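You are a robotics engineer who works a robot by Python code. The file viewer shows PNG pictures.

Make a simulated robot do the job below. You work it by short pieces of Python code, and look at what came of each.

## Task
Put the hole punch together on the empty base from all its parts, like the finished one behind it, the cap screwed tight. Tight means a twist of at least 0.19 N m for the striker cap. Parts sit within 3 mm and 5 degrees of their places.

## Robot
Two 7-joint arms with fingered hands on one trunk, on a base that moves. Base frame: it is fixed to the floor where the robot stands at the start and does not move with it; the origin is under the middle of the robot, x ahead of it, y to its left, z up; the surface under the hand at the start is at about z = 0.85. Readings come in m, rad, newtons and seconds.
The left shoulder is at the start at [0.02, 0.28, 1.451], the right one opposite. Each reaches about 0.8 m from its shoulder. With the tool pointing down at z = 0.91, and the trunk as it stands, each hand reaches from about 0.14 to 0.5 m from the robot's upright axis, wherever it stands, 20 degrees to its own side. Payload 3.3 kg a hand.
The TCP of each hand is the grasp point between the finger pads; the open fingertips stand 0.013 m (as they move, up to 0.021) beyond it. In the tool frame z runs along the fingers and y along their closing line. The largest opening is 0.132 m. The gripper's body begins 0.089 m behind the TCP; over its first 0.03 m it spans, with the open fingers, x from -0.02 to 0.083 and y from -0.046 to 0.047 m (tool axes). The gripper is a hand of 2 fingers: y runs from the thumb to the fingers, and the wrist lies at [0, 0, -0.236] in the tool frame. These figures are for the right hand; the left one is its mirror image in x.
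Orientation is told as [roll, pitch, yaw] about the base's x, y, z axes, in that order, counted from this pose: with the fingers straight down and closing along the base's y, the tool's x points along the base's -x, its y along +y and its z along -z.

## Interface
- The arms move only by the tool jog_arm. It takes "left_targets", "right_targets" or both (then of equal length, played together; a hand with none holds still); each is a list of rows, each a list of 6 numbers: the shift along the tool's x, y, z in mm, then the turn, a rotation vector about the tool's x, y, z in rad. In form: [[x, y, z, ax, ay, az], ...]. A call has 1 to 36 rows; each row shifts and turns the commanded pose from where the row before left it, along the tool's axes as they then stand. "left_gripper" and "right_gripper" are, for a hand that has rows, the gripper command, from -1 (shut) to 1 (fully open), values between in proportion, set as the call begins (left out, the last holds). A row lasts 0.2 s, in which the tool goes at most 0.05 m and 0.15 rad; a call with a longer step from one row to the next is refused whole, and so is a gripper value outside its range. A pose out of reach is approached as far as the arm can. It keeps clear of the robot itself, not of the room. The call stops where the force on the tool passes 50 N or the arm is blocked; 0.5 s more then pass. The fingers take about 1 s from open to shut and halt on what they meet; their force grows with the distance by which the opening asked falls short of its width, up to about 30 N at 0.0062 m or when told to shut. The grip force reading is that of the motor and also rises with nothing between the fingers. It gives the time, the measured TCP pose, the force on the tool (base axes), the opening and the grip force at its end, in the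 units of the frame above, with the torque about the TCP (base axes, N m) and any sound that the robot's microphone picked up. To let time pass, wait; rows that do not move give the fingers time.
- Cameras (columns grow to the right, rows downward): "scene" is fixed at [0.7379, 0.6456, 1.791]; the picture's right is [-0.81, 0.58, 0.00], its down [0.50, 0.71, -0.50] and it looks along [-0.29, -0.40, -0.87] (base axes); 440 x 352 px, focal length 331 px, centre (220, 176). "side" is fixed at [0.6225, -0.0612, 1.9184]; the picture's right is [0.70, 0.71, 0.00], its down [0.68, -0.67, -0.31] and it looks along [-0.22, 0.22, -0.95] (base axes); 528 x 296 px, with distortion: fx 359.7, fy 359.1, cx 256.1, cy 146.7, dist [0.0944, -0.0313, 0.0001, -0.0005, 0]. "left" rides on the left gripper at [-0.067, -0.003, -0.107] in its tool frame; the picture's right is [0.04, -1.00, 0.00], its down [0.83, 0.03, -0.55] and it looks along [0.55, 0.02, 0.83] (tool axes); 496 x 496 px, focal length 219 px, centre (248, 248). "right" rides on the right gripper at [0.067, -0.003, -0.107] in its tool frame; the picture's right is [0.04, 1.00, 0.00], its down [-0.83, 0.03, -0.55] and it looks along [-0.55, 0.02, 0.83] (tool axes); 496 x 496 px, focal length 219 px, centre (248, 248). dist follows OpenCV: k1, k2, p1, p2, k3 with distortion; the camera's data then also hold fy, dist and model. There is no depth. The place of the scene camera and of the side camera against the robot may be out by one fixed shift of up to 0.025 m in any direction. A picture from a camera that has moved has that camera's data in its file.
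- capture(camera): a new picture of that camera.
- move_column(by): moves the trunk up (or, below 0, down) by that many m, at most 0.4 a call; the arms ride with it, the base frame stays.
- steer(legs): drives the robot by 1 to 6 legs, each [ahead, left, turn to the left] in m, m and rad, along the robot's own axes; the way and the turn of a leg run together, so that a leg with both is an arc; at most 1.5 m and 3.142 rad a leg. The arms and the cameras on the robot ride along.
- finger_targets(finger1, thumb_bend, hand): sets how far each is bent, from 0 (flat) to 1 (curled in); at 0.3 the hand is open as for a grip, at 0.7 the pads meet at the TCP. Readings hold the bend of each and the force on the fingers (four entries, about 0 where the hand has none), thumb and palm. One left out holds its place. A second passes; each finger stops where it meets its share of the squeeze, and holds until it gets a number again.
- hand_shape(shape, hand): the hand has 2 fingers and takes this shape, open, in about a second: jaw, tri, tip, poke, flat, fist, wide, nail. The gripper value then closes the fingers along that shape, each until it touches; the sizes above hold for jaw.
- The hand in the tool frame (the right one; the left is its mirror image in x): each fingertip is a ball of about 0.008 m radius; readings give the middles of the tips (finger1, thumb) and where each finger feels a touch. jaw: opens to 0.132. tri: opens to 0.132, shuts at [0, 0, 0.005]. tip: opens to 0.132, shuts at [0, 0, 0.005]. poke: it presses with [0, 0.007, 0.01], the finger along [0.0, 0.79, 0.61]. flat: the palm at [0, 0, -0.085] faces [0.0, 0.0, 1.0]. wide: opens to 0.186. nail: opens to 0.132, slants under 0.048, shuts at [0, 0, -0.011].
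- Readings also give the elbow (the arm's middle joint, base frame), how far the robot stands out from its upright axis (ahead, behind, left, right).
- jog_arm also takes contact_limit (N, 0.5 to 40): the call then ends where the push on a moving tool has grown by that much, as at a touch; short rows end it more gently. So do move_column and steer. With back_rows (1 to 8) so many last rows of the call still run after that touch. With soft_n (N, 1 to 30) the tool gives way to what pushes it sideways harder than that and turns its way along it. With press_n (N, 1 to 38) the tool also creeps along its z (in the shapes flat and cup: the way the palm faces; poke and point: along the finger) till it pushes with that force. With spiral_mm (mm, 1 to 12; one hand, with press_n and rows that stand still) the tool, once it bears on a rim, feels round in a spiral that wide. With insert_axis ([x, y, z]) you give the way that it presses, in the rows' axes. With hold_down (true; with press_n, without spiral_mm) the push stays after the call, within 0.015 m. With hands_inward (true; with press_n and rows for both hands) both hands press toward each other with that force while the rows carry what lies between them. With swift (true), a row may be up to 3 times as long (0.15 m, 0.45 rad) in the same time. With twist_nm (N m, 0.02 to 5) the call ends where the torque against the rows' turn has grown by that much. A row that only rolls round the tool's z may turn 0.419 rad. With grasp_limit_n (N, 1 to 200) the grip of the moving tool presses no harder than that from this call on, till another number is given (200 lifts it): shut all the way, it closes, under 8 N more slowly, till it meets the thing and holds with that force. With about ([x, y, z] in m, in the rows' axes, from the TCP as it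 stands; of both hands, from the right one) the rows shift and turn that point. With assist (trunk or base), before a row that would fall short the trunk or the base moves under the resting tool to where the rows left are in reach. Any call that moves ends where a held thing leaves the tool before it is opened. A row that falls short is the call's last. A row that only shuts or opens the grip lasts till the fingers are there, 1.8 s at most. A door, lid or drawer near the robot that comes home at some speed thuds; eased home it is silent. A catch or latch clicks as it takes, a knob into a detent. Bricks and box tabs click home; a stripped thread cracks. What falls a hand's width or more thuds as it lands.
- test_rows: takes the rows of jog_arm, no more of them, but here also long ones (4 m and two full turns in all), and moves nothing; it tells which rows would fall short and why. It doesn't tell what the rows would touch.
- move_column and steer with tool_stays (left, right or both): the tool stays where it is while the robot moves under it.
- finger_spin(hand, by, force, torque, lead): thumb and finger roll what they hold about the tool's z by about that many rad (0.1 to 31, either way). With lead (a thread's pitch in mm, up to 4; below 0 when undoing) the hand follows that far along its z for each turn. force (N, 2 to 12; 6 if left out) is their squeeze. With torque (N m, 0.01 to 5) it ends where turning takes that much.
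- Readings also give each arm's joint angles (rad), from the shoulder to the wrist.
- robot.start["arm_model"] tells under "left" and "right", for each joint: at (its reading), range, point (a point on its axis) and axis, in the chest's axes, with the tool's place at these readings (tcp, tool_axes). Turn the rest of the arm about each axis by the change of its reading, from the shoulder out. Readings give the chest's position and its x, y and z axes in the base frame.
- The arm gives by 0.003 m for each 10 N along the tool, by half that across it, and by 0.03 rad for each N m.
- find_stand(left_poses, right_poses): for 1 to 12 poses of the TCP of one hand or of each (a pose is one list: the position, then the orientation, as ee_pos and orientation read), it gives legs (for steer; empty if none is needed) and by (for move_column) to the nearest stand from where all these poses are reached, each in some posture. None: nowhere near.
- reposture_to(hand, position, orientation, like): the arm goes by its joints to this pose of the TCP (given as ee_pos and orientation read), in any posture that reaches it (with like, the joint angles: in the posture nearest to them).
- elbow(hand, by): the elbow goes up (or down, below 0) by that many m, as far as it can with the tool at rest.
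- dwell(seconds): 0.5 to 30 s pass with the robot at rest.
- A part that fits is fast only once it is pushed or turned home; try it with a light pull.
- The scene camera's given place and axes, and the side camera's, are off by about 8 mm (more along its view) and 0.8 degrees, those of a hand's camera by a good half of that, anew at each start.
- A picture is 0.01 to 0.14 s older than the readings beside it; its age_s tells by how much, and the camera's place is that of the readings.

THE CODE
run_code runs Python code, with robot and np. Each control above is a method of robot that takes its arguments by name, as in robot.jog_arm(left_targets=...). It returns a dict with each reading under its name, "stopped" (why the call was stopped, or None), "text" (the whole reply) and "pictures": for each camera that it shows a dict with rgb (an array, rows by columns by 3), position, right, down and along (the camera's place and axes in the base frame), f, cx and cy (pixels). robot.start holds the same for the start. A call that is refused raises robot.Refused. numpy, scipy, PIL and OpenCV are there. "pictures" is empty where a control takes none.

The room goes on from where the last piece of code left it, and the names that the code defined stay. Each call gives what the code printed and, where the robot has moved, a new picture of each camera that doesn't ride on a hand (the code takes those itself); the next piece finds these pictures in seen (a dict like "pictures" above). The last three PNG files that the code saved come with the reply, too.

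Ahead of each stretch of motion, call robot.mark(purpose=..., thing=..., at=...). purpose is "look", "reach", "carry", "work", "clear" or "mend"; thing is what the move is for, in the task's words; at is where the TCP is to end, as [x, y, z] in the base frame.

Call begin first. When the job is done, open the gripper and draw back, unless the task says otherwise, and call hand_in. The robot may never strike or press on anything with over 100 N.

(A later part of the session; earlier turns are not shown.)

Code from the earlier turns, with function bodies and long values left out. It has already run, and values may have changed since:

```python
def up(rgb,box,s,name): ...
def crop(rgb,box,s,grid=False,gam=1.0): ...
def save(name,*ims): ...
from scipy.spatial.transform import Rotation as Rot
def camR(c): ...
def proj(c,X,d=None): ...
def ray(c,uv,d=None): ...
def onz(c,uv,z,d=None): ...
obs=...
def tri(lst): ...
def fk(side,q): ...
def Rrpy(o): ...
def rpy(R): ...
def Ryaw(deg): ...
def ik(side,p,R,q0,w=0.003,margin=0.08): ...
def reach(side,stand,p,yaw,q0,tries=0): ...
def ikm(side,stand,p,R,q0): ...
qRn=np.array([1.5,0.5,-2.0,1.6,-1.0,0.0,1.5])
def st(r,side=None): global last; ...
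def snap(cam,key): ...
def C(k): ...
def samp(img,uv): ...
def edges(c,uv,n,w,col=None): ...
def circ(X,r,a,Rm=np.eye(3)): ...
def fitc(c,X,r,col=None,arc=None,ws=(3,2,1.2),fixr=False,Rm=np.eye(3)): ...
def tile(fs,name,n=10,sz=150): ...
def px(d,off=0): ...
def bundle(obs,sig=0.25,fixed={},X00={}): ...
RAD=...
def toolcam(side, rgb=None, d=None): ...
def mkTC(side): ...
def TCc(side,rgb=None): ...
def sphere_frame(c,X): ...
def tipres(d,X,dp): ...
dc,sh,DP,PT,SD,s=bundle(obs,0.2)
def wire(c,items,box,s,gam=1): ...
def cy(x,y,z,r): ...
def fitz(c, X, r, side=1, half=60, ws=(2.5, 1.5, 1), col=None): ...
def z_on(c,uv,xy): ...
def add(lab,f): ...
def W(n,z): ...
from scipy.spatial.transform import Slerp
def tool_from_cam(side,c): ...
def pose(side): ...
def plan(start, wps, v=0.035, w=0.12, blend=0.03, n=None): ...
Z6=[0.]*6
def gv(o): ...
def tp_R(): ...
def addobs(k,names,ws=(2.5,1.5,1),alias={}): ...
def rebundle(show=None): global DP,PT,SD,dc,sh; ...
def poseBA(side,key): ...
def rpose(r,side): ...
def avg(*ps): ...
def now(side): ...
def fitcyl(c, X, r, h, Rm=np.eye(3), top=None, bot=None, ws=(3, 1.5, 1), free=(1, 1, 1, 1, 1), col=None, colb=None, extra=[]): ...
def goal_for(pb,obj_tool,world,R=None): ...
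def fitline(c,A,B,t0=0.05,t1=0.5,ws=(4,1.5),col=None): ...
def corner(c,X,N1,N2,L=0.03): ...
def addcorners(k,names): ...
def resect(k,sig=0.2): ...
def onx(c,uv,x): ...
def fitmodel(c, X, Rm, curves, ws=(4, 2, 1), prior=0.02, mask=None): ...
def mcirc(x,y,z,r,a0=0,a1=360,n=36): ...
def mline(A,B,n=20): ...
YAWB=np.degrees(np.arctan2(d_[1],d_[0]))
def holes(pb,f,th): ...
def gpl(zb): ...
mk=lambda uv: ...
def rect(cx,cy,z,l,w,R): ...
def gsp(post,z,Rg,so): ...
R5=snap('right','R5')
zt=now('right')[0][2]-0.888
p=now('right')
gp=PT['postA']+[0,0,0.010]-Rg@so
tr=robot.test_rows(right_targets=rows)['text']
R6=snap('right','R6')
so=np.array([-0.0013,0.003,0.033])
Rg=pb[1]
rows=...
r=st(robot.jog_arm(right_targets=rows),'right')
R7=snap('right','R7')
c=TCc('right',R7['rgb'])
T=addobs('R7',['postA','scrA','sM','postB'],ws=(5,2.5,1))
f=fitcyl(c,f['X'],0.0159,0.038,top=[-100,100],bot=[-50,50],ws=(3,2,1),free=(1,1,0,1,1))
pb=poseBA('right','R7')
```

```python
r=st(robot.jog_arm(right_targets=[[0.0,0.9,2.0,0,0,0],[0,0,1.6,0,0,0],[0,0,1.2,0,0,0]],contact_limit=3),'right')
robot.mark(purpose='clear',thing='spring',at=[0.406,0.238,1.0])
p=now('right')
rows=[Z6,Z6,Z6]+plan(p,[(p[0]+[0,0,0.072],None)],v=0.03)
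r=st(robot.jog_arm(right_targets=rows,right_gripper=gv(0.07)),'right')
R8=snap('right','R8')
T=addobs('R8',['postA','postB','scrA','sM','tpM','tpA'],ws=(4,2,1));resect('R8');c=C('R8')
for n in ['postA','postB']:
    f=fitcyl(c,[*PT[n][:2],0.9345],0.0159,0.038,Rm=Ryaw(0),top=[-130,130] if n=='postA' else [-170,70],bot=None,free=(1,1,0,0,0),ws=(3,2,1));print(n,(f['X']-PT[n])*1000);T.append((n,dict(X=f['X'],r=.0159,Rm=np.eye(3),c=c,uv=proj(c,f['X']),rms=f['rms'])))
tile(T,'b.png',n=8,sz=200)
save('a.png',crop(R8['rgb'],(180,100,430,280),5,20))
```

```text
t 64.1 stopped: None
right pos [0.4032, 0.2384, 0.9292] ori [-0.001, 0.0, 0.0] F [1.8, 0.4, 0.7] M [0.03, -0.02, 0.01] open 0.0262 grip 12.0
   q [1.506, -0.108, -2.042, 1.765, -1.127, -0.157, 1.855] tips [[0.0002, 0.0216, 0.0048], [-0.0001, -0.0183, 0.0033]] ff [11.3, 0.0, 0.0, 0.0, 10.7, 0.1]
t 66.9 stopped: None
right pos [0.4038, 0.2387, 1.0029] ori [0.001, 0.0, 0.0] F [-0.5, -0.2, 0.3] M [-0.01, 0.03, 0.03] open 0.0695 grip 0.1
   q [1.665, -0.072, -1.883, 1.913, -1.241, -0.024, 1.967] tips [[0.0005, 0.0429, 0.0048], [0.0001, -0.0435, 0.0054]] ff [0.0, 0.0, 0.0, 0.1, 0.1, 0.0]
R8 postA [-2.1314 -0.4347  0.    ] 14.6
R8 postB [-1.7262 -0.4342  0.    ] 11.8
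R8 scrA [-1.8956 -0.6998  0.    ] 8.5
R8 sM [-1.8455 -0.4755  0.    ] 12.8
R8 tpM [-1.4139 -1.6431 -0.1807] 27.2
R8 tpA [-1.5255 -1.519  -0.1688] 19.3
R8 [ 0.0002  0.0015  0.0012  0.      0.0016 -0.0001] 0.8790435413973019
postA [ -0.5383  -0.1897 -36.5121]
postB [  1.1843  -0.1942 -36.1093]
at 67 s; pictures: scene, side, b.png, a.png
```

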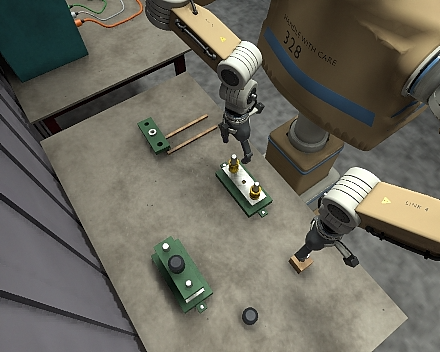

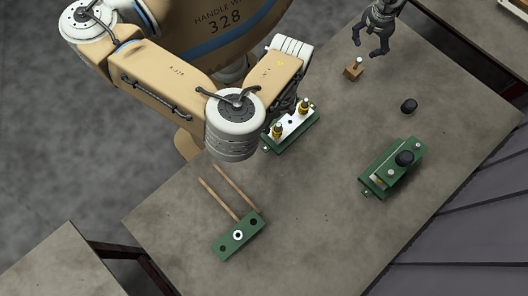

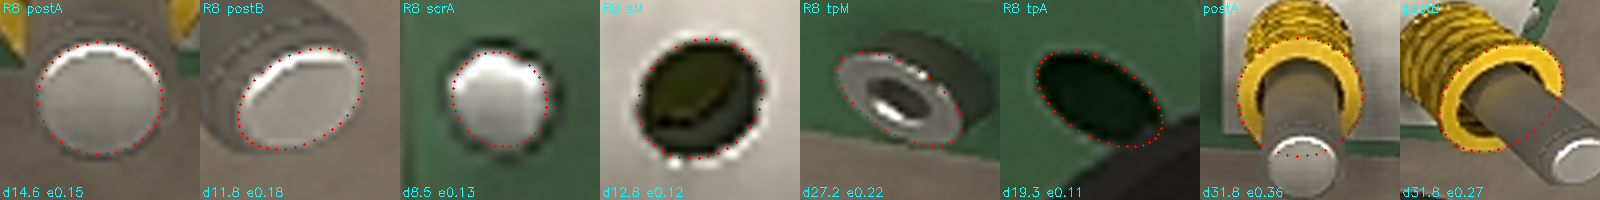

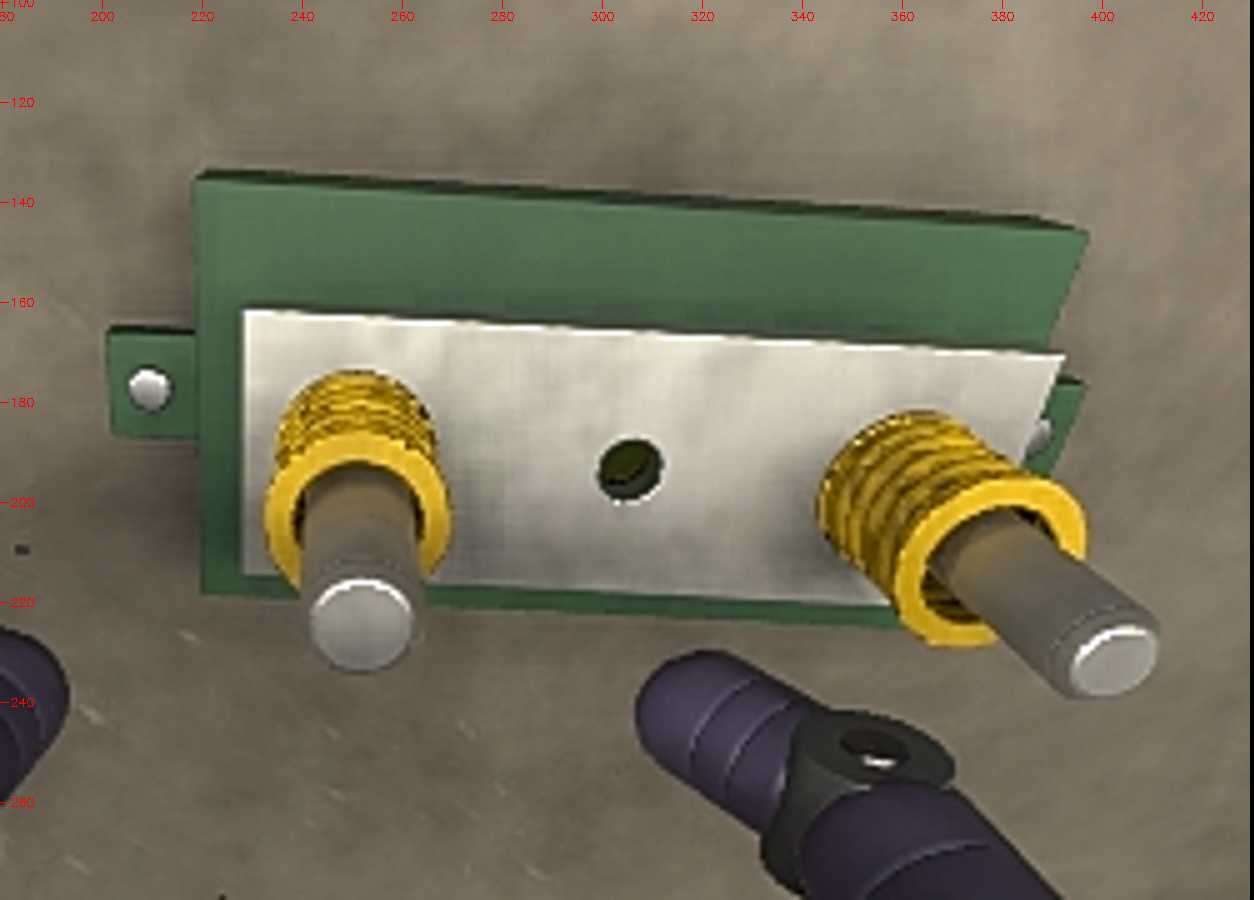

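```python
xt=PT['tpB']-PT['tpA'];xt/=np.linalg.norm(xt);yt=np.cross([0,0,-1],xt);yt/=np.linalg.norm(yt);RT=np.array([xt,yt,np.cross(xt,yt)]).T;print(rpy(RT))
TPc=(PT['tpA']+PT['tpB'])/2
pb=poseBA('right','R8')
hov=TPc-RT[:,2]*0.045
rows=plan(pb,[([0.44,0.15,1.01],Ryaw(15)),(TPc-RT[:,2]*0.085,RT),(hov,RT)],v=0.04,w=0.14)
Rpl=Ryaw(YAWB-180)
full=rows+plan((hov,RT),[(TPc+RT[:,2]*0.004,RT)])
print(len(rows),robot.test_rows(right_targets=full)['text'])
def long(start,wps):
    rows=[];p,R=start
    for pn,Rn in wps:
        pn=np.array(pn);rows.append([float(x) for x in np.r_[R.T@(pn-p)*1000,Rot.from_matrix(R.T@Rn).as_rotvec()]]);p,R=pn,Rn
    return rows
print(robot.test_rows(right_targets=long(pb,[([0.44,0.15,1.01],Ryaw(15)),(hov,RT),(TPc,RT),([0.53,-0.04,0.95],Ryaw(85)),([0.47,0.12,1.0],Ryaw(0)),([0.407,0.296,1.0],Rpl),([0.407,0.296,0.945],Rpl)]))['text'])
```

```text
[ 0.    -0.103  1.493]
15 every row is in reach
right fingertips at the last pose, as now bent (base frame): [[0.493, -0.039, 0.864], [0.579, -0.046, 0.865]]
right hand would fall short: row 6, 7 (row 6: joint 5, 7 at its end (1 is at the shoulder); short by 0.044 m and 0.384 rad; the last pose is in reach with the trunk moved by -0.05 m; with assist the robot looks for a place from which the rows are in reach)
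right fingertips at the last pose, as now bent (base frame): [[0.45, 0.295, 0.94], [0.363, 0.296, 0.94]]
at 67 s; pictures: scene, side
```

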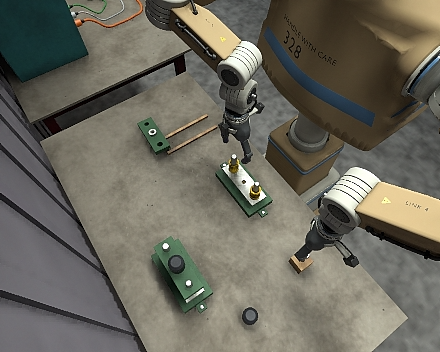

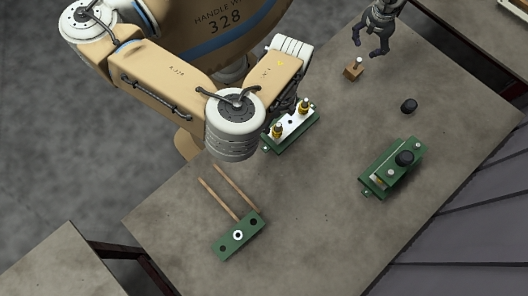

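```python
xt=PT['tpA']-PT['tpB'];xt/=np.linalg.norm(xt);yt=np.cross([0,0,-1],xt);yt/=np.linalg.norm(yt);RT=np.array([xt,yt,np.cross(xt,yt)]).T;print(rpy(RT))
hov=TPc-RT[:,2]*0.045;Rpl=Ryaw(YAWB)
print(robot.test_rows(right_targets=long(pb,[([0.44,0.15,1.01],Ryaw(-15)),(hov,RT),(TPc,RT),([0.53,-0.04,0.95],Ryaw(-94)),([0.47,0.12,1.0],Ryaw(0)),([0.407,0.296,1.0],Rpl),([0.407,0.296,0.945],Rpl)]))['text'])
for p_,R_ in [(TPc,RT),([0.407,0.296,1.0],Rpl),([0.407,0.296,0.945],Rpl)]: print(ikm('right',(0.139,0.286,0,-0.1),p_,R_,qRn))
```

```text
[ 0.      0.103  -1.6486]
every row is in reach
right fingertips at the last pose, as now bent (base frame): [[0.364, 0.296, 0.94], [0.451, 0.295, 0.94]]
(array([ 1.3514,  0.7117, -1.9718,  1.3855, -0.9395,  0.007 ,  2.3352]), np.float64(1.4442505094322183e-06), np.float64(0.5265320864844132))
(array([ 1.7335, -0.2753, -1.9303,  1.6781, -1.1541,  0.1178,  0.3947]), np.float64(4.123180646693445e-05), np.float64(0.12614498203985997))
(array([ 1.5318, -0.2823, -1.9661,  1.5548, -1.187 , -0.0273,  0.2844]), np.float64(4.611758289191469e-05), np.float64(0.11908189479071996))
at 67 s; pictures: scene, side
```

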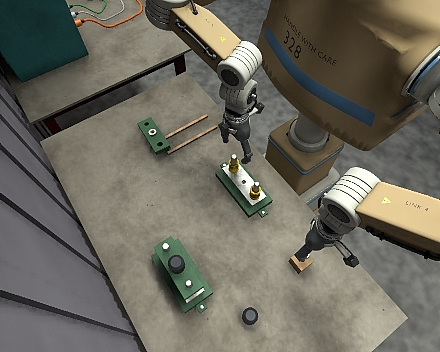

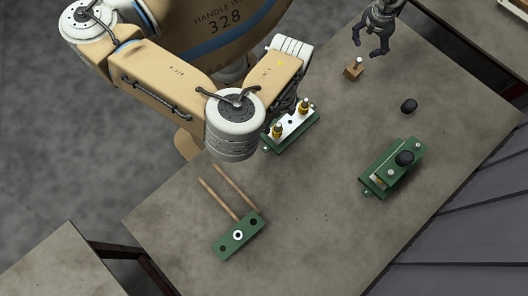

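```python
robot.mark(purpose='reach',thing='top plate',at=[0.536,-0.042,0.869])
mid=Slerp([0,1],Rot.from_matrix([pb[1],RT]))(0.35).as_matrix()
rows=plan(pb,[([0.445,0.14,1.005],mid),(TPc-RT[:,2]*0.085,RT),(hov,RT)],v=0.04,w=0.13)
tr=robot.test_rows(right_targets=rows)['text'];print(len(rows),tr);assert tr.startswith('every')
r=st(robot.jog_arm(right_targets=rows),'right')
R9=snap('right','R9');c=TCc('right',R9['rgb'])
def tpmodel(hw,hl=0.078): return [mcirc(0.055,0,0,0.0097),mcirc(-0.055,0,0,0.0082),mcirc(0,0,-0.01,0.0135,100,260,20),mline([-hl,-.024,0],[-hl,.024,0]),mline([hl,-.024,0],[hl,.024,0])]+[mline([a,s_*hw,0],[b,s_*hw,0]) for s_ in (1,-1) for a,b in [(-.074,-.03),(.014,.074)]]
TOP=tpmodel(0.027)
f=fitmodel(c,[0,0,0.045],np.eye(3),TOP,ws=(6,3,1.5,1));print(f['X'],f['rv'],f['rms'])
save('a.png',crop(R9['rgb'],(0,0,496,496),2,50),wire(c,[f['pts']],(170,60,330,310),4))
```

```text
16 every row is in reach
right fingertips at the last pose, as now bent (base frame): [[0.578, -0.05, 0.913], [0.491, -0.044, 0.913]]
t 71.3 stopped: None
right pos [0.5335, -0.0468, 0.9177] ori [0.002, 0.105, -1.646] F [0.0, 0.6, -0.4] M [-0.05, 0.02, 0.0] open 0.0696 grip 0.1
   q [1.461, 0.782, -1.974, 1.522, -1.005, 0.01, 2.384] tips [[0.0005, 0.0429, 0.0048], [0.0001, -0.0435, 0.0054]] ff [0.0, 0.1, 0.0, 0.0, 0.1, 0.0]
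[-0.0009  0.003   0.0457] [ 0.0087 -0.0173  0.0074] 0.35923225116430435
at 71 s; pictures: scene, side, a.png
```

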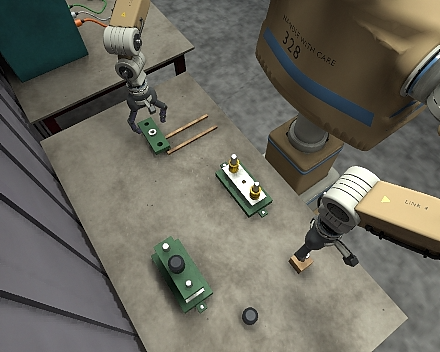

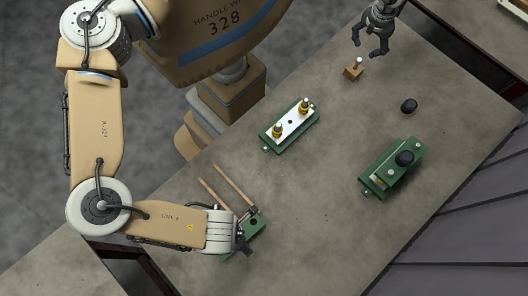

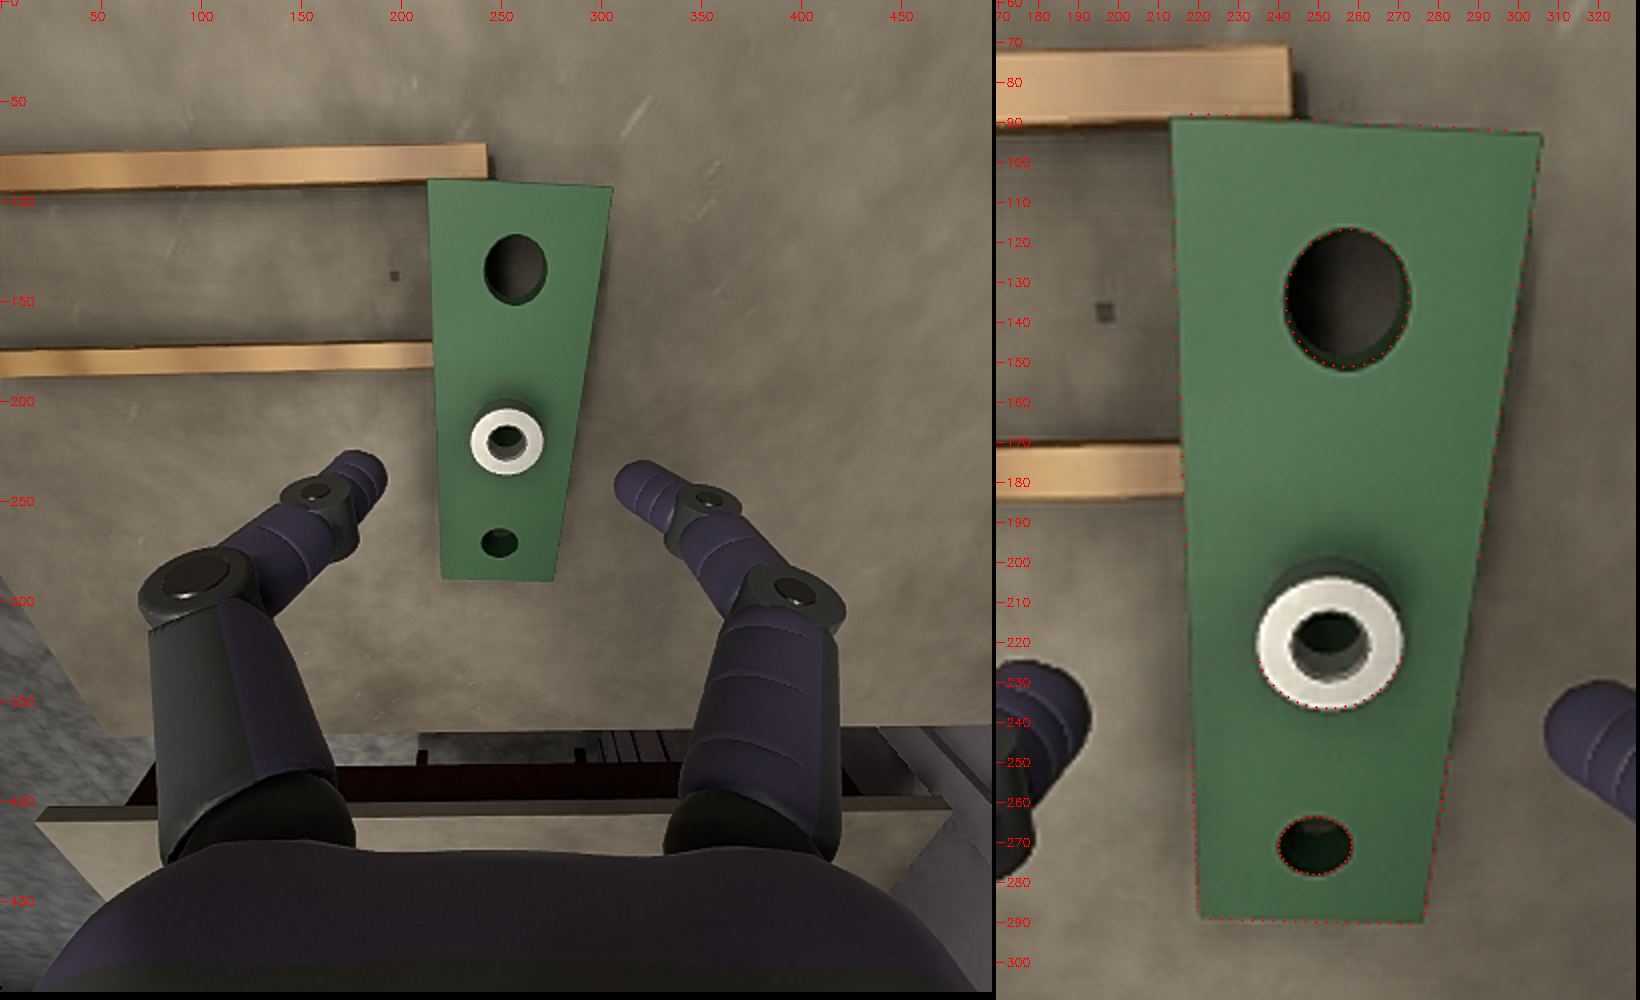

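```python
T=addobs('R9',['tpA','tpB','tpM'],ws=(5,2.5,1));obs['R7'].pop('postB')
rebundle(['postA','postB','tpA','tpM','tpB']);print(DP['R9'])
xt=PT['tpA']-PT['tpB'];print(np.linalg.norm(xt));xt/=np.linalg.norm(xt);yt=np.cross([0,0,-1],xt);yt/=np.linalg.norm(yt);RT=np.array([xt,yt,np.cross(xt,yt)]).T;TPc=(PT['tpA']+PT['tpB'])/2
print(rpy(RT),RT.T@(PT['tpM']-TPc))
c=C('R9')
def onplane(c,uv,X,n):
    p,v=ray(c,uv);return p+v*((X-p)@n)/(v@n)
for A,B in [([-.07,.027,0],[.07,.027,0]),([-.07,-.027,0],[.07,-.027,0]),([.078,-.02,0],[.078,.02,0]),([-.078,-.02,0],[-.078,.02,0])]:
    a,b=fitline(c,TPc+RT@A,TPc+RT@B,0,1,ws=(3,1.2));print([np.round(RT.T@(onplane(c,q,TPc,RT[:,2])-TPc)*1000,1) for q in (a,b)])
pb=poseBA('right','R9');print(pb[1].T@(TPc-pb[0]),Rot.from_matrix(pb[1].T@RT).as_rotvec())
tile(T,'b.png',n=3,sz=200)
```

```text
R9 tpA [-0.0284 -2.0129 -0.2077] 20.0
R9 tpB [-0.3528 -2.0046 -0.2095] 16.9
R9 tpM [-0.1459 -1.9536 -0.2026] 26.5
L [ 0.0044 -0.0042  0.0043  0.0043  0.0038  0.0008] R [-0.0001 -0.0019 -0.0038  0.0043 -0.0072  0.0026] rms 0.7536487934206757 tips [ 0.1 -0.6  1.5 -0.6 -0.8  0.2  0.2  0.9]
postA [0.4054 0.2406 0.9704] [0.0003 0.0003 0.0006]
postB [0.4075 0.3505 0.9701] [0.0003 0.0003 0.0006]
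tpA [0.5396 0.0111 0.8782] [0.0004 0.0004 0.0008]
tpM [ 0.5351 -0.0444  0.8826] [0.0004 0.0004 0.0008]
tpB [ 0.5308 -0.098   0.8672] [0.0004 0.0004 0.0008]
[-0.     -0.0008 -0.0002  0.0005  0.0001 -0.0001]
0.10997351413342764
[ 0.      0.0997 -1.6514] [-0.      0.0001 -0.0099]
[array([-69.9,  26.6,   0. ]), array([70. , 26.5,  0. ])]
[array([-70. , -27.3,  -0. ]), array([ 70. , -26.5,   0. ])]
[array([ 78.1, -20. ,   0. ]), array([78., 20.,  0.])]
[array([-77.9, -20. ,   0. ]), array([-77.7,  20. ,  -0. ])]
[-0.0008  0.0026  0.0451] [ 0.0002 -0.0055  0.0064]
at 71 s; pictures: b.png
```

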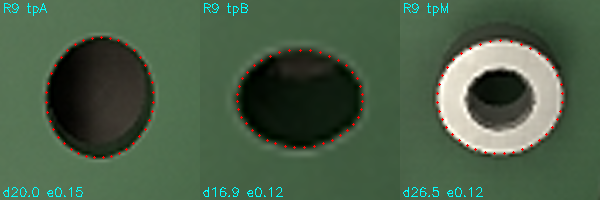

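```python
TOP=[mcirc(0.055,0,0,0.0099),mcirc(-0.055,0,0,0.0084),mcirc(0,0,-0.01,0.0133,100,260,20),mline([-.078,-.024,0],[-.078,.024,0]),mline([.078,-.024,0],[.078,.024,0])]+[mline([a,s_*.0268,0],[b,s_*.0268,0]) for s_ in (1,-1) for a,b in [(-.074,-.03),(.014,.074)]]
g=TPc-RT@np.array([0.0006,0.0013,-0.0042])
rows=plan(pb,[(g,RT)],v=0.02)
r=st(robot.jog_arm(right_targets=rows),'right')
R10=snap('right','R10');c=TCc('right',R10['rgb'])
f=fitmodel(c,[0.0006,0.0013,-0.0042],np.eye(3),TOP,ws=(6,3,1.5,1));print(f['X'],f['rv'],f['rms'])
save('a.png',wire(c,[f['pts']],(150,40,360,350),3))
```

```text
t 72.9 stopped: None
right pos [0.537, -0.043, 0.8687] ori [0.006, 0.102, -1.655] F [-0.4, -0.3, 0.0] M [0.03, -0.01, -0.02] open 0.0696 grip 0.0
   q [1.333, 0.703, -1.981, 1.365, -0.906, -0.002, 2.328] tips [[0.0005, 0.0429, 0.0048], [0.0001, -0.0435, 0.0054]] ff [0.0, 0.1, 0.0, 0.0, 0.1, 0.1]
[ 0.001 -0.001 -0.004] [ 0.0183 -0.0049 -0.0018] 0.2959581349932163
at 73 s; pictures: scene, side, a.png
```

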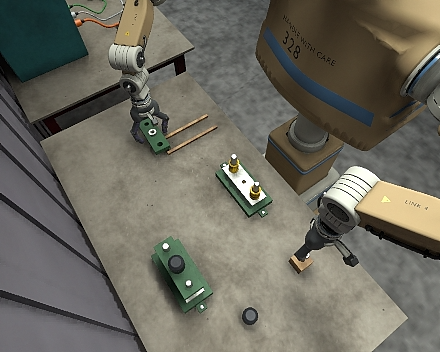

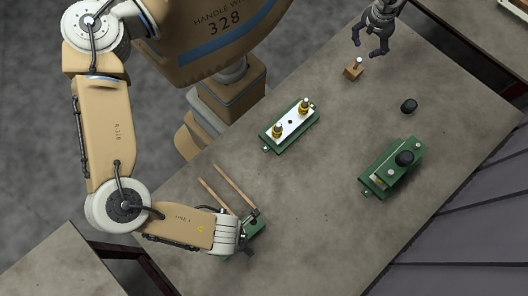

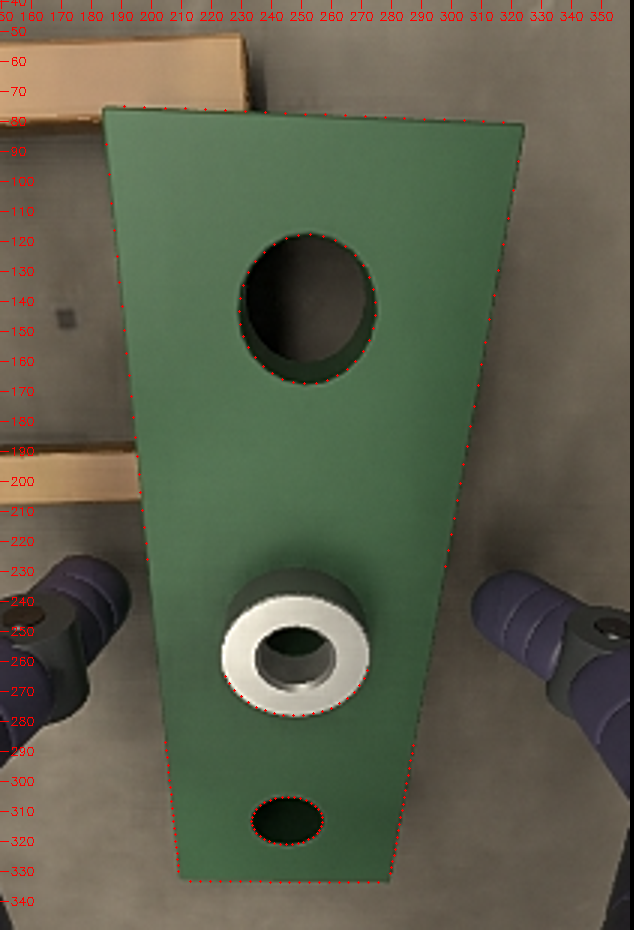

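```python
r=st(robot.jog_arm(right_targets=[[0.3,-1.8,0.3,0,0,0],Z6,Z6,Z6,Z6],right_gripper=-1,grasp_limit_n=200),'right');print(r.get('right_touch'))
R11=snap('right','R11');c=TCc('right',R11['rgb'])
f=fitmodel(c,[0.0006,0.0013,-0.0042],np.eye(3),TOP,ws=(6,3,1.5,1));print(f['X'],f['rv'],f['rms'])
assert min(r['right_finger forces'][0],r['right_finger forces'][4])>20
robot.mark(purpose='carry',thing='top plate',at=[0.407,0.296,0.946])
p=now('right')
Rl=Slerp([0,1],Rot.from_matrix([p[1],Ryaw(-94.6)]))(0.6).as_matrix()
rows=plan(p,[(p[0]+[0,0,0.03],Rl)],n=4)
r=st(robot.jog_arm(right_targets=rows),'right');print(r.get('right_touch'))
R12=snap('right','R12');c=TCc('right',R12['rgb'])
f=fitmodel(c,f['X'],f['Rm'],TOP,ws=(8,4,1.5,1));print(f['X'],f['rv'],f['rms'])
save('a.png',wire(c,[f['pts']],(150,40,360,350),3))
```

```text
t 74.4 stopped: None
right pos [0.5357, -0.044, 0.8671] ori [0.005, 0.102, -1.655] F [-1.0, 0.1, -0.5] M [-0.06, 0.03, 0.04] open 0.0484 grip 30.0
   q [1.33, 0.707, -1.981, 1.374, -0.904, -0.009, 2.332] tips [[0.0005, 0.0321, 0.0052], [-0.0003, -0.0319, 0.0041]] ff [26.5, 0.0, 0.0, 0.1, 27.2, 0.0]
[[0.0002, 0.0267, 0.0052], [0.0002, -0.0266, 0.0045]]
[ 0.0005  0.0011 -0.0053] [ 0.0131 -0.0043 -0.001 ] 0.27620190143717993
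t 75.7 stopped: None
right pos [0.5353, -0.0416, 0.899] ori [0.0, 0.04, -1.652] F [1.3, 0.0, -9.9] M [-0.01, 0.0, 0.03] open 0.0482 grip 30.0
   q [1.407, 0.707, -1.96, 1.468, -1.031, -0.052, 2.417] tips [[0.0005, 0.0321, 0.0052], [-0.0003, -0.0319, 0.0041]] ff [28.6, 0.0, 0.0, 0.1, 28.4, 0.0]
[[-0.0007, 0.0269, 0.0046], [0.0003, -0.027, 0.0045]]
[ 0.0004  0.0014 -0.0047] [ 0.013  -0.0008 -0.001 ] 0.2745556607546735
at 76 s; pictures: scene, side, a.png
```

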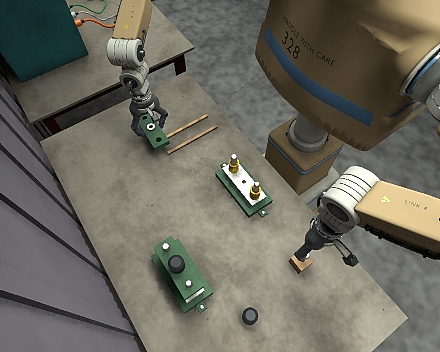

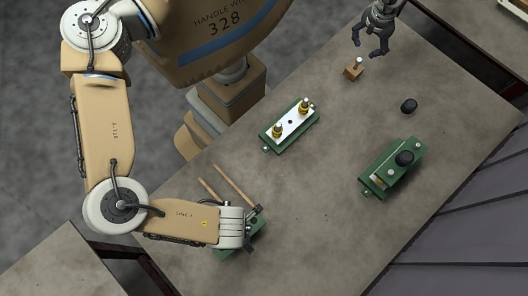

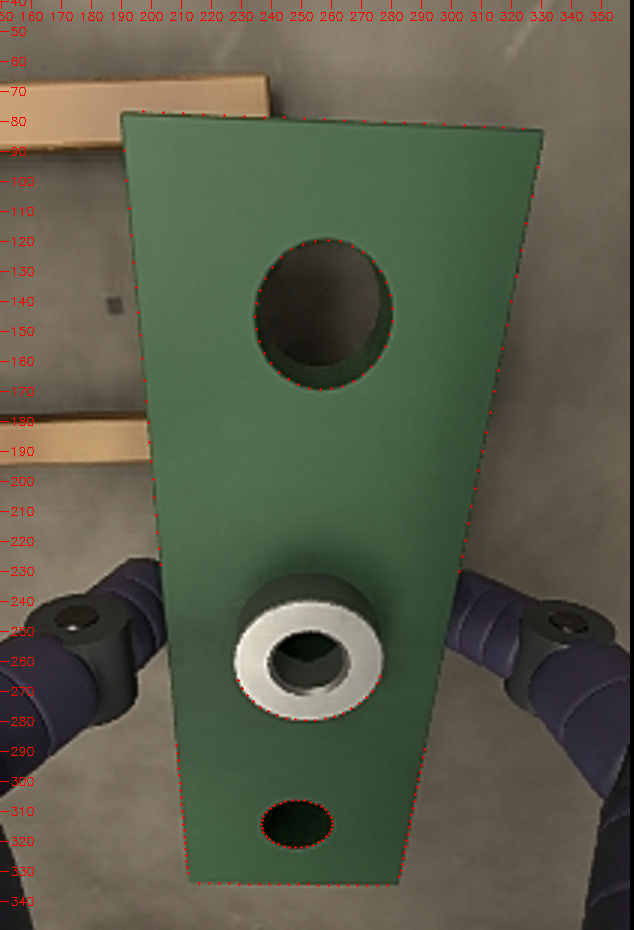

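```python
PC=(PT['postA']+PT['postB'])/2;d_=PT['postB']-PT['postA'];YAWB=np.degrees(np.arctan2(d_[1],d_[0]))
p=now('right');Rg=Ryaw(YAWB);gp=PC+[0,0,0.026]-Rg@f['X']
rows=plan(p,[([0.505,0.04,0.98],Ryaw(-40)),([0.45,0.18,1.008],Ryaw(35)),(gp,Rg)],v=0.03,w=0.14,blend=0.05)
tr=robot.test_rows(right_targets=rows)['text'];print(len(rows),gp,tr);assert tr.startswith('every')
r=st(robot.jog_arm(right_targets=rows),'right');print(r.get('right_touch'))
R13=snap('right','R13');c=TCc('right',R13['rgb'])
f=fitmodel(c,f['X'],f['Rm'],TOP,ws=(8,4,1.5,1));print(f['X'],f['rv'],f['rms'])
T=addobs('R13',['postA','scrA'],ws=(5,2.5,1));resect('R13');tile(T,'b.png',n=2,sz=200)
pb=poseBA('right','R13')
(hA,hB),Rw,Xw=holes(pb,f,0.016);print('A',(hA-PT['postA'])*1000,'B',(hB-PT['postB'])*1000,rpy(Rw),np.radians(YAWB))
save('a.png',crop(R13['rgb'],(0,0,496,496),2,50),wire(c,[f['pts']],(150,40,360,350),3))
```

```text
25 [0.4079 0.296  0.9916] every row is in reach
right fingertips at the last pose, as now bent (base frame): [[0.376, 0.296, 0.985], [0.44, 0.295, 0.987]]
t 82.0 stopped: None
right pos [0.407, 0.2953, 0.9891] ori [0.0, 0.004, 1.556] F [0.0, -0.2, -10.2] M [0.01, 0.02, -0.02] open 0.0482 grip 29.9
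   q [1.717, -0.288, -1.983, 1.679, -1.112, 0.087, 0.401] tips [[0.0005, 0.0321, 0.0052], [-0.0003, -0.0319, 0.0041]] ff [28.5, 0.0, 0.1, 0.1, 28.4, 0.1]
[[0.0002, 0.0269, 0.0053], [0.0, -0.027, 0.0039]]
[ 0.0005  0.0014 -0.0043] [ 0.0179  0.0053 -0.0015] 0.24860263154161197
R13 postA [ 0.1207 -0.3625  0.    ] 14.1
R13 scrA [-0.1306 -0.2831  0.    ] 8.6
R13 [ 0.0001  0.0004  0.      0.     -0.0003 -0.0005] 0.37520830627644425
A [-0.2678 -0.1354  9.3318] B [-1.1448 -0.0987  8.4383] [-0.0175  0.0109  1.5594] 1.5514696039097133
at 82 s; pictures: scene, side, b.png, a.png
```

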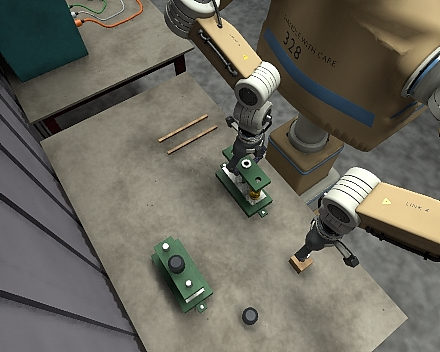

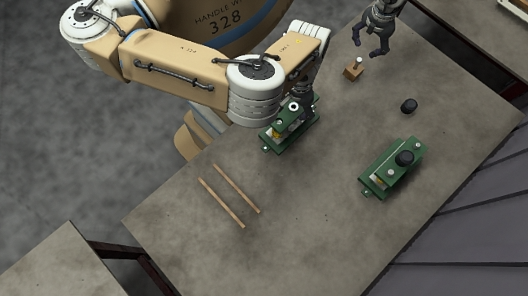

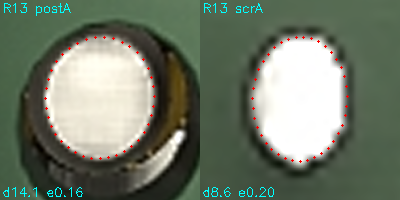

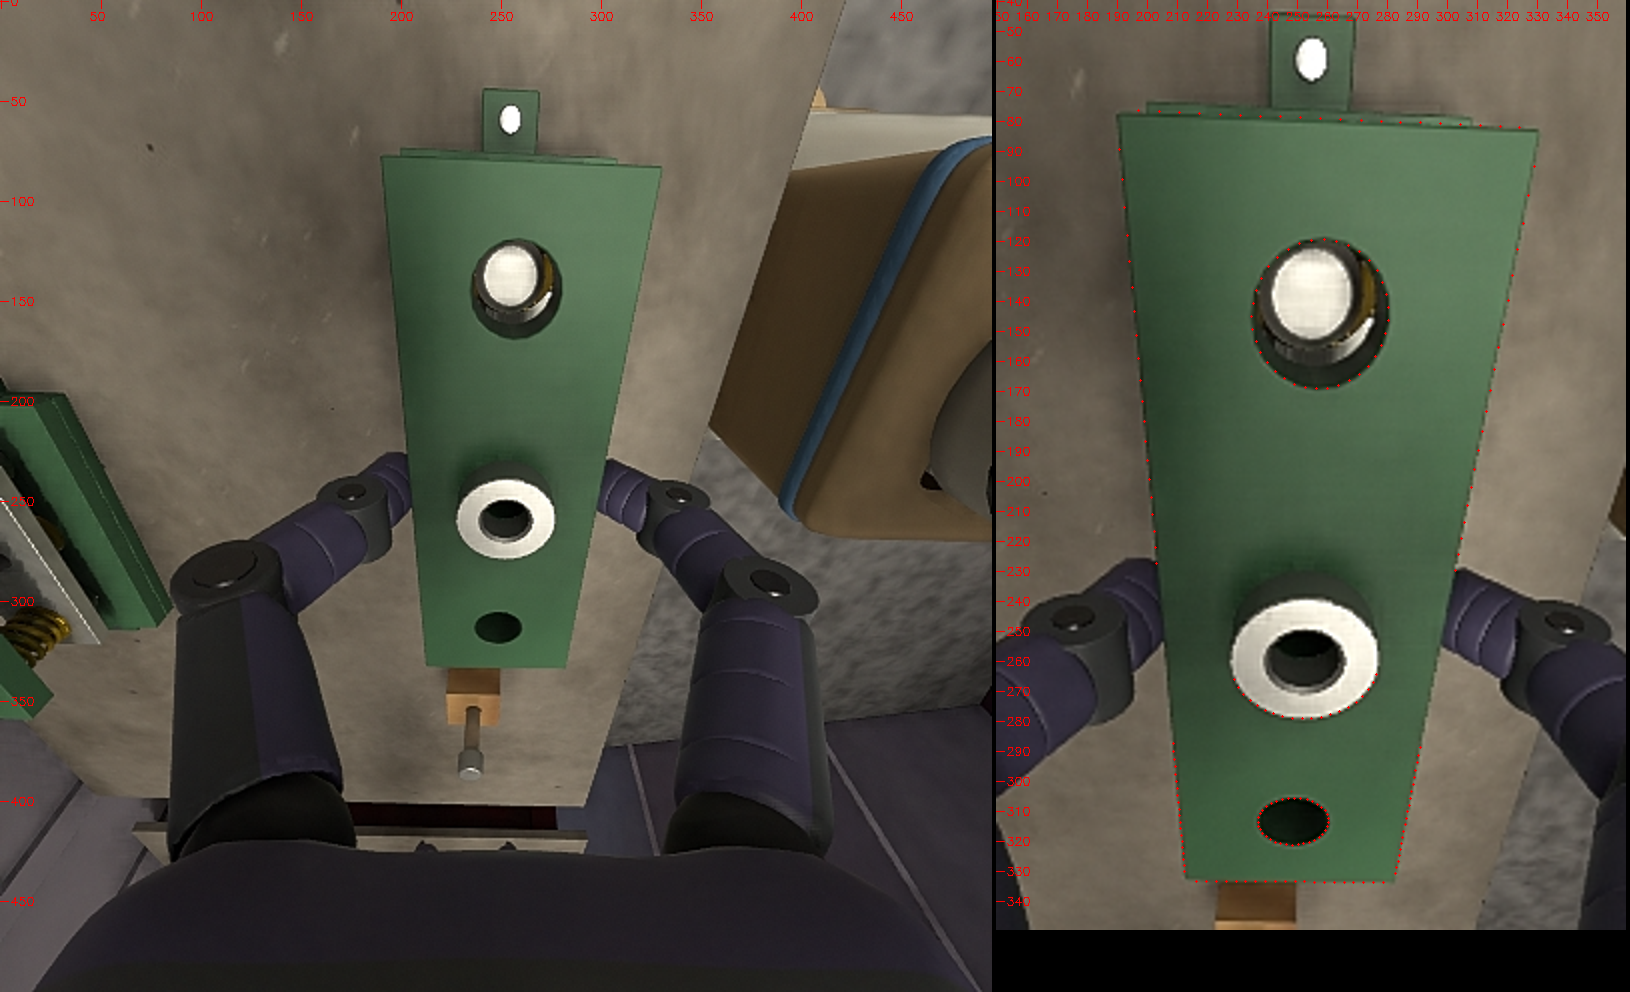

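```python
cw=C('R13');print('punch head predicted',proj(cw,PT['pun']))
T=addobs('R13',['pun'],ws=(2,1.2));resect('R13');pb=poseBA('right','R13')
(hA,hB),Rw,Xw=holes(pb,f,0.016);print('A',(hA-PT['postA'])*1000,'B',(hB-PT['postB'])*1000,rpy(Rw),np.radians(YAWB))
Rg=Ryaw(YAWB)@Rot.from_rotvec(-f['rv']*[0.3,1,1]).as_matrix()
hb=f['X']+f['Rm']@np.array([0,0,0.016])
def gpl(zb): return np.array([PC[0],PC[1],zb])-Rg@hb
rows=plan(pb,[(gpl(0.975),Rg)],n=1);rows+=plan((gpl(0.975),Rg),[(gpl(0.931),Rg)],n=10)
print(np.round(rows[:2],4))
r=st(robot.jog_arm(right_targets=rows,contact_limit=7),'right');print(r.get('right_touch'))
R14=snap('right','R14');c=TCc('right',R14['rgb'])
f=fitmodel(c,f['X'],f['Rm'],TOP[2:],ws=(8,4,1.5,1));print(f['X'],f['rv'],f['rms'])
p=now('right');print('plate top',p[0]+p[1]@f['X'],rpy(p[1]@f['Rm']))
save('a.png',crop(R14['rgb'],(0,0,496,496),2,50),wire(c,[f['pts']],(150,40,360,350),3))
```

```text
punch head predicted [234.7916 385.6434]
R13 pun [-0.4211  1.501   0.    ] 13.2
R13 [ 0.0001  0.0003  0.0004  0.0007 -0.0009  0.0001] 0.4995583291497803
A [-0.2543 -0.0969  8.9341] B [-1.0329 -0.0622  7.9701] [-0.0177  0.0116  1.5586] 1.5514696039097133
[[ 0.0315 -0.7073  3.7232 -0.0052 -0.0116  0.0071]
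 [ 0.0102 -0.0103  1.924   0.     -0.     -0.    ]]
t 85.0 stopped: stopped in row 11 (right hand): the force on the tool changed by as much as was asked; the commanded pose now lies on the row's line, as far along as the tool got
right pos [0.4084, 0.2966, 0.9473] ori [0.005, -0.005, 1.55] F [0.5, -0.6, -8.4] M [0.02, 0.04, 0.03] open 0.0483 grip 30.1
   q [1.606, -0.302, -2.07, 1.597, -1.052, 0.017, 0.347] tips [[0.0005, 0.0321, 0.0052], [-0.0001, -0.0319, 0.0036]] ff [29.3, 0.0, 0.0, 0.0, 28.9, 0.0]
[[0.0008, 0.0286, 0.0046], [-0.0002, -0.0257, 0.0046]]
[ 0.0005  0.0014 -0.0041] [ 0.001   0.006  -0.0035] 0.4010340352139692
plate top [0.4063 0.2956 0.9508] [0.0032 0.0014 1.5529]
at 85 s; pictures: scene, side, a.png
```

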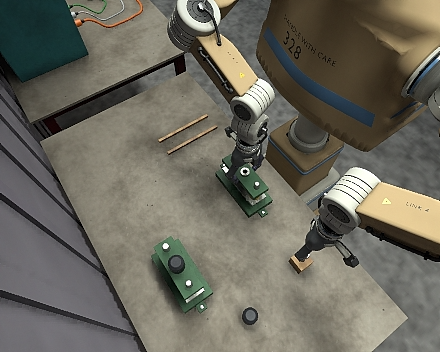

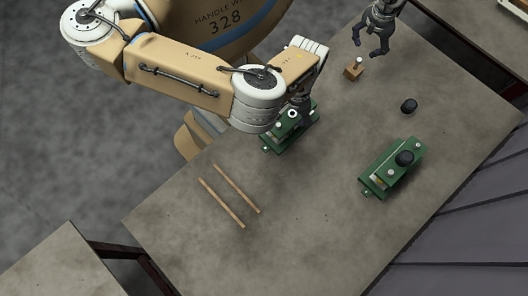

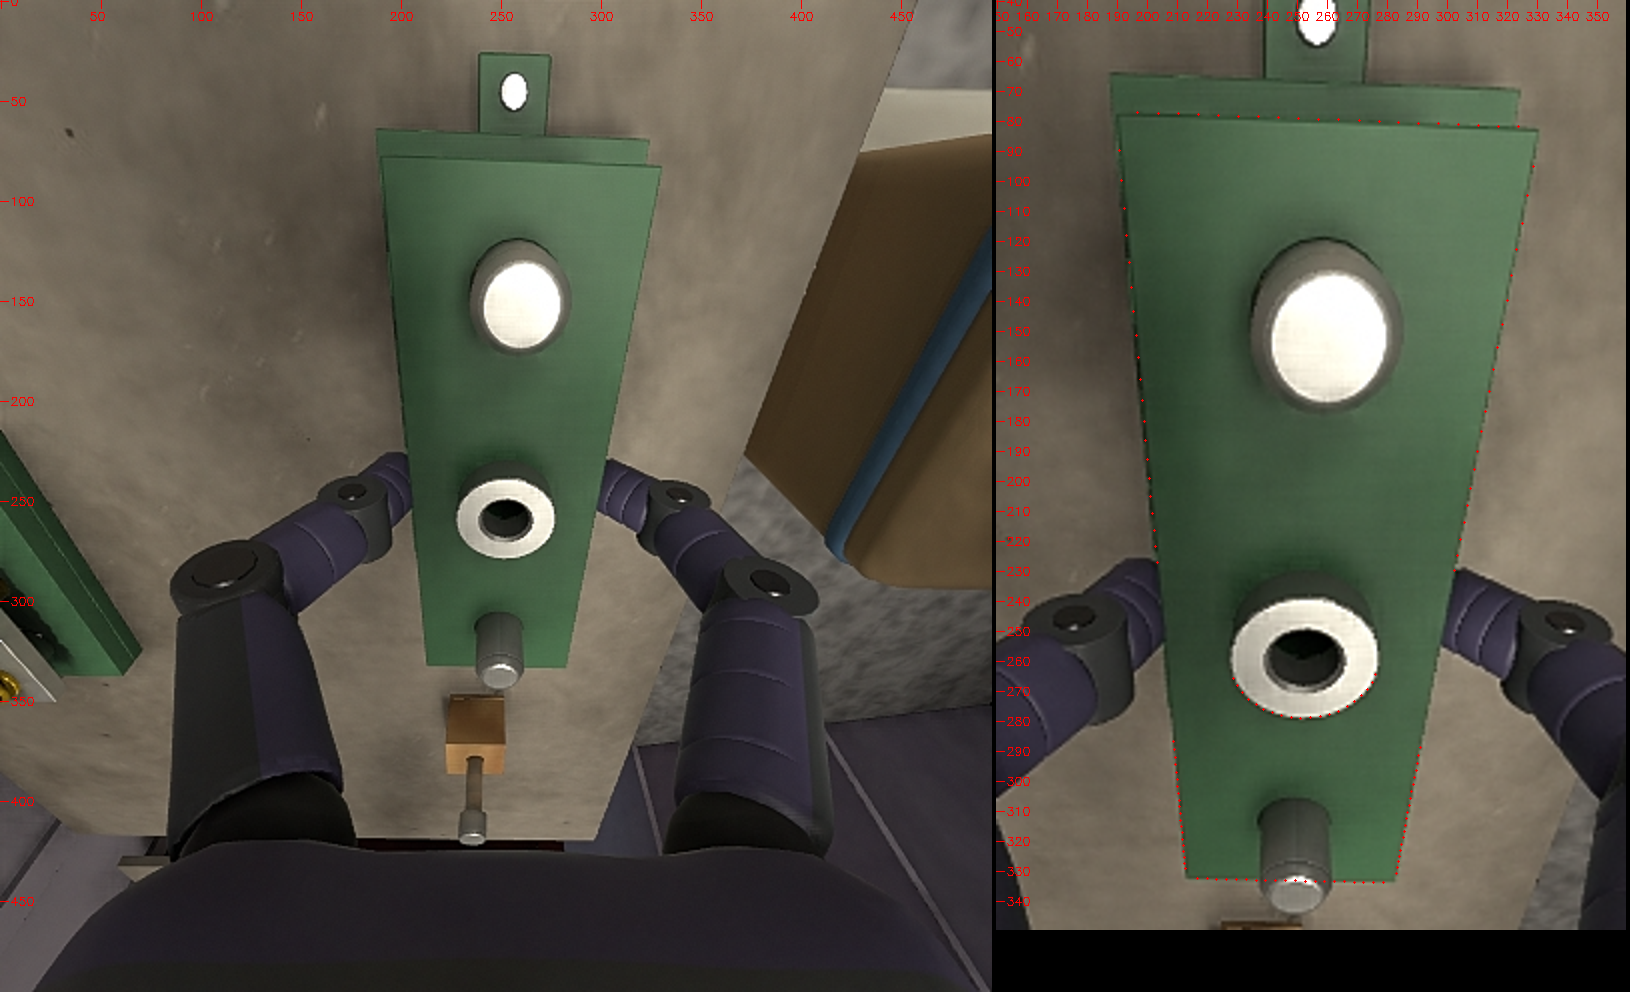

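```python
robot.mark(purpose='clear',thing='top plate',at=[0.42,0.06,1.01])
p=now('right')
rows=[[0,0,1.0,0,0,0],Z6,Z6]+plan((p[0]+[0,0,-0.001],p[1]),[(p[0]+[0,0,0.065],None),([0.42,0.06,1.01],Ryaw(89))],v=0.04)
tr=robot.test_rows(right_targets=rows)['text'];print(len(rows),tr);assert tr.startswith('every')
r=st(robot.jog_arm(right_targets=rows,right_gripper=gv(0.085)),'right')
R15=snap('right','R15');L26=snap('left','L26')
save('a.png',crop(R15['rgb'],(170,250,330,430),5,10),crop(L26['rgb'],(170,130,330,450),3,10))
```

```text
13 every row is in reach
right fingertips at the last pose, as now bent (base frame): [[0.388, 0.06, 1.004], [0.451, 0.059, 1.005]]
t 89.4 stopped: None
right pos [0.4206, 0.0592, 1.0096] ori [0.004, -0.007, 1.546] F [-0.3, -0.5, 0.1] M [-0.01, 0.03, 0.0] open 0.0838 grip 0.1
   q [1.829, 0.529, -2.145, 2.262, -1.082, -0.099, 0.096] tips [[0.0001, 0.0501, 0.0042], [-0.0002, -0.0504, 0.0045]] ff [0.0, 0.0, 0.1, 0.1, 0.0, 0.1]
at 89 s; pictures: scene, side, a.png
```

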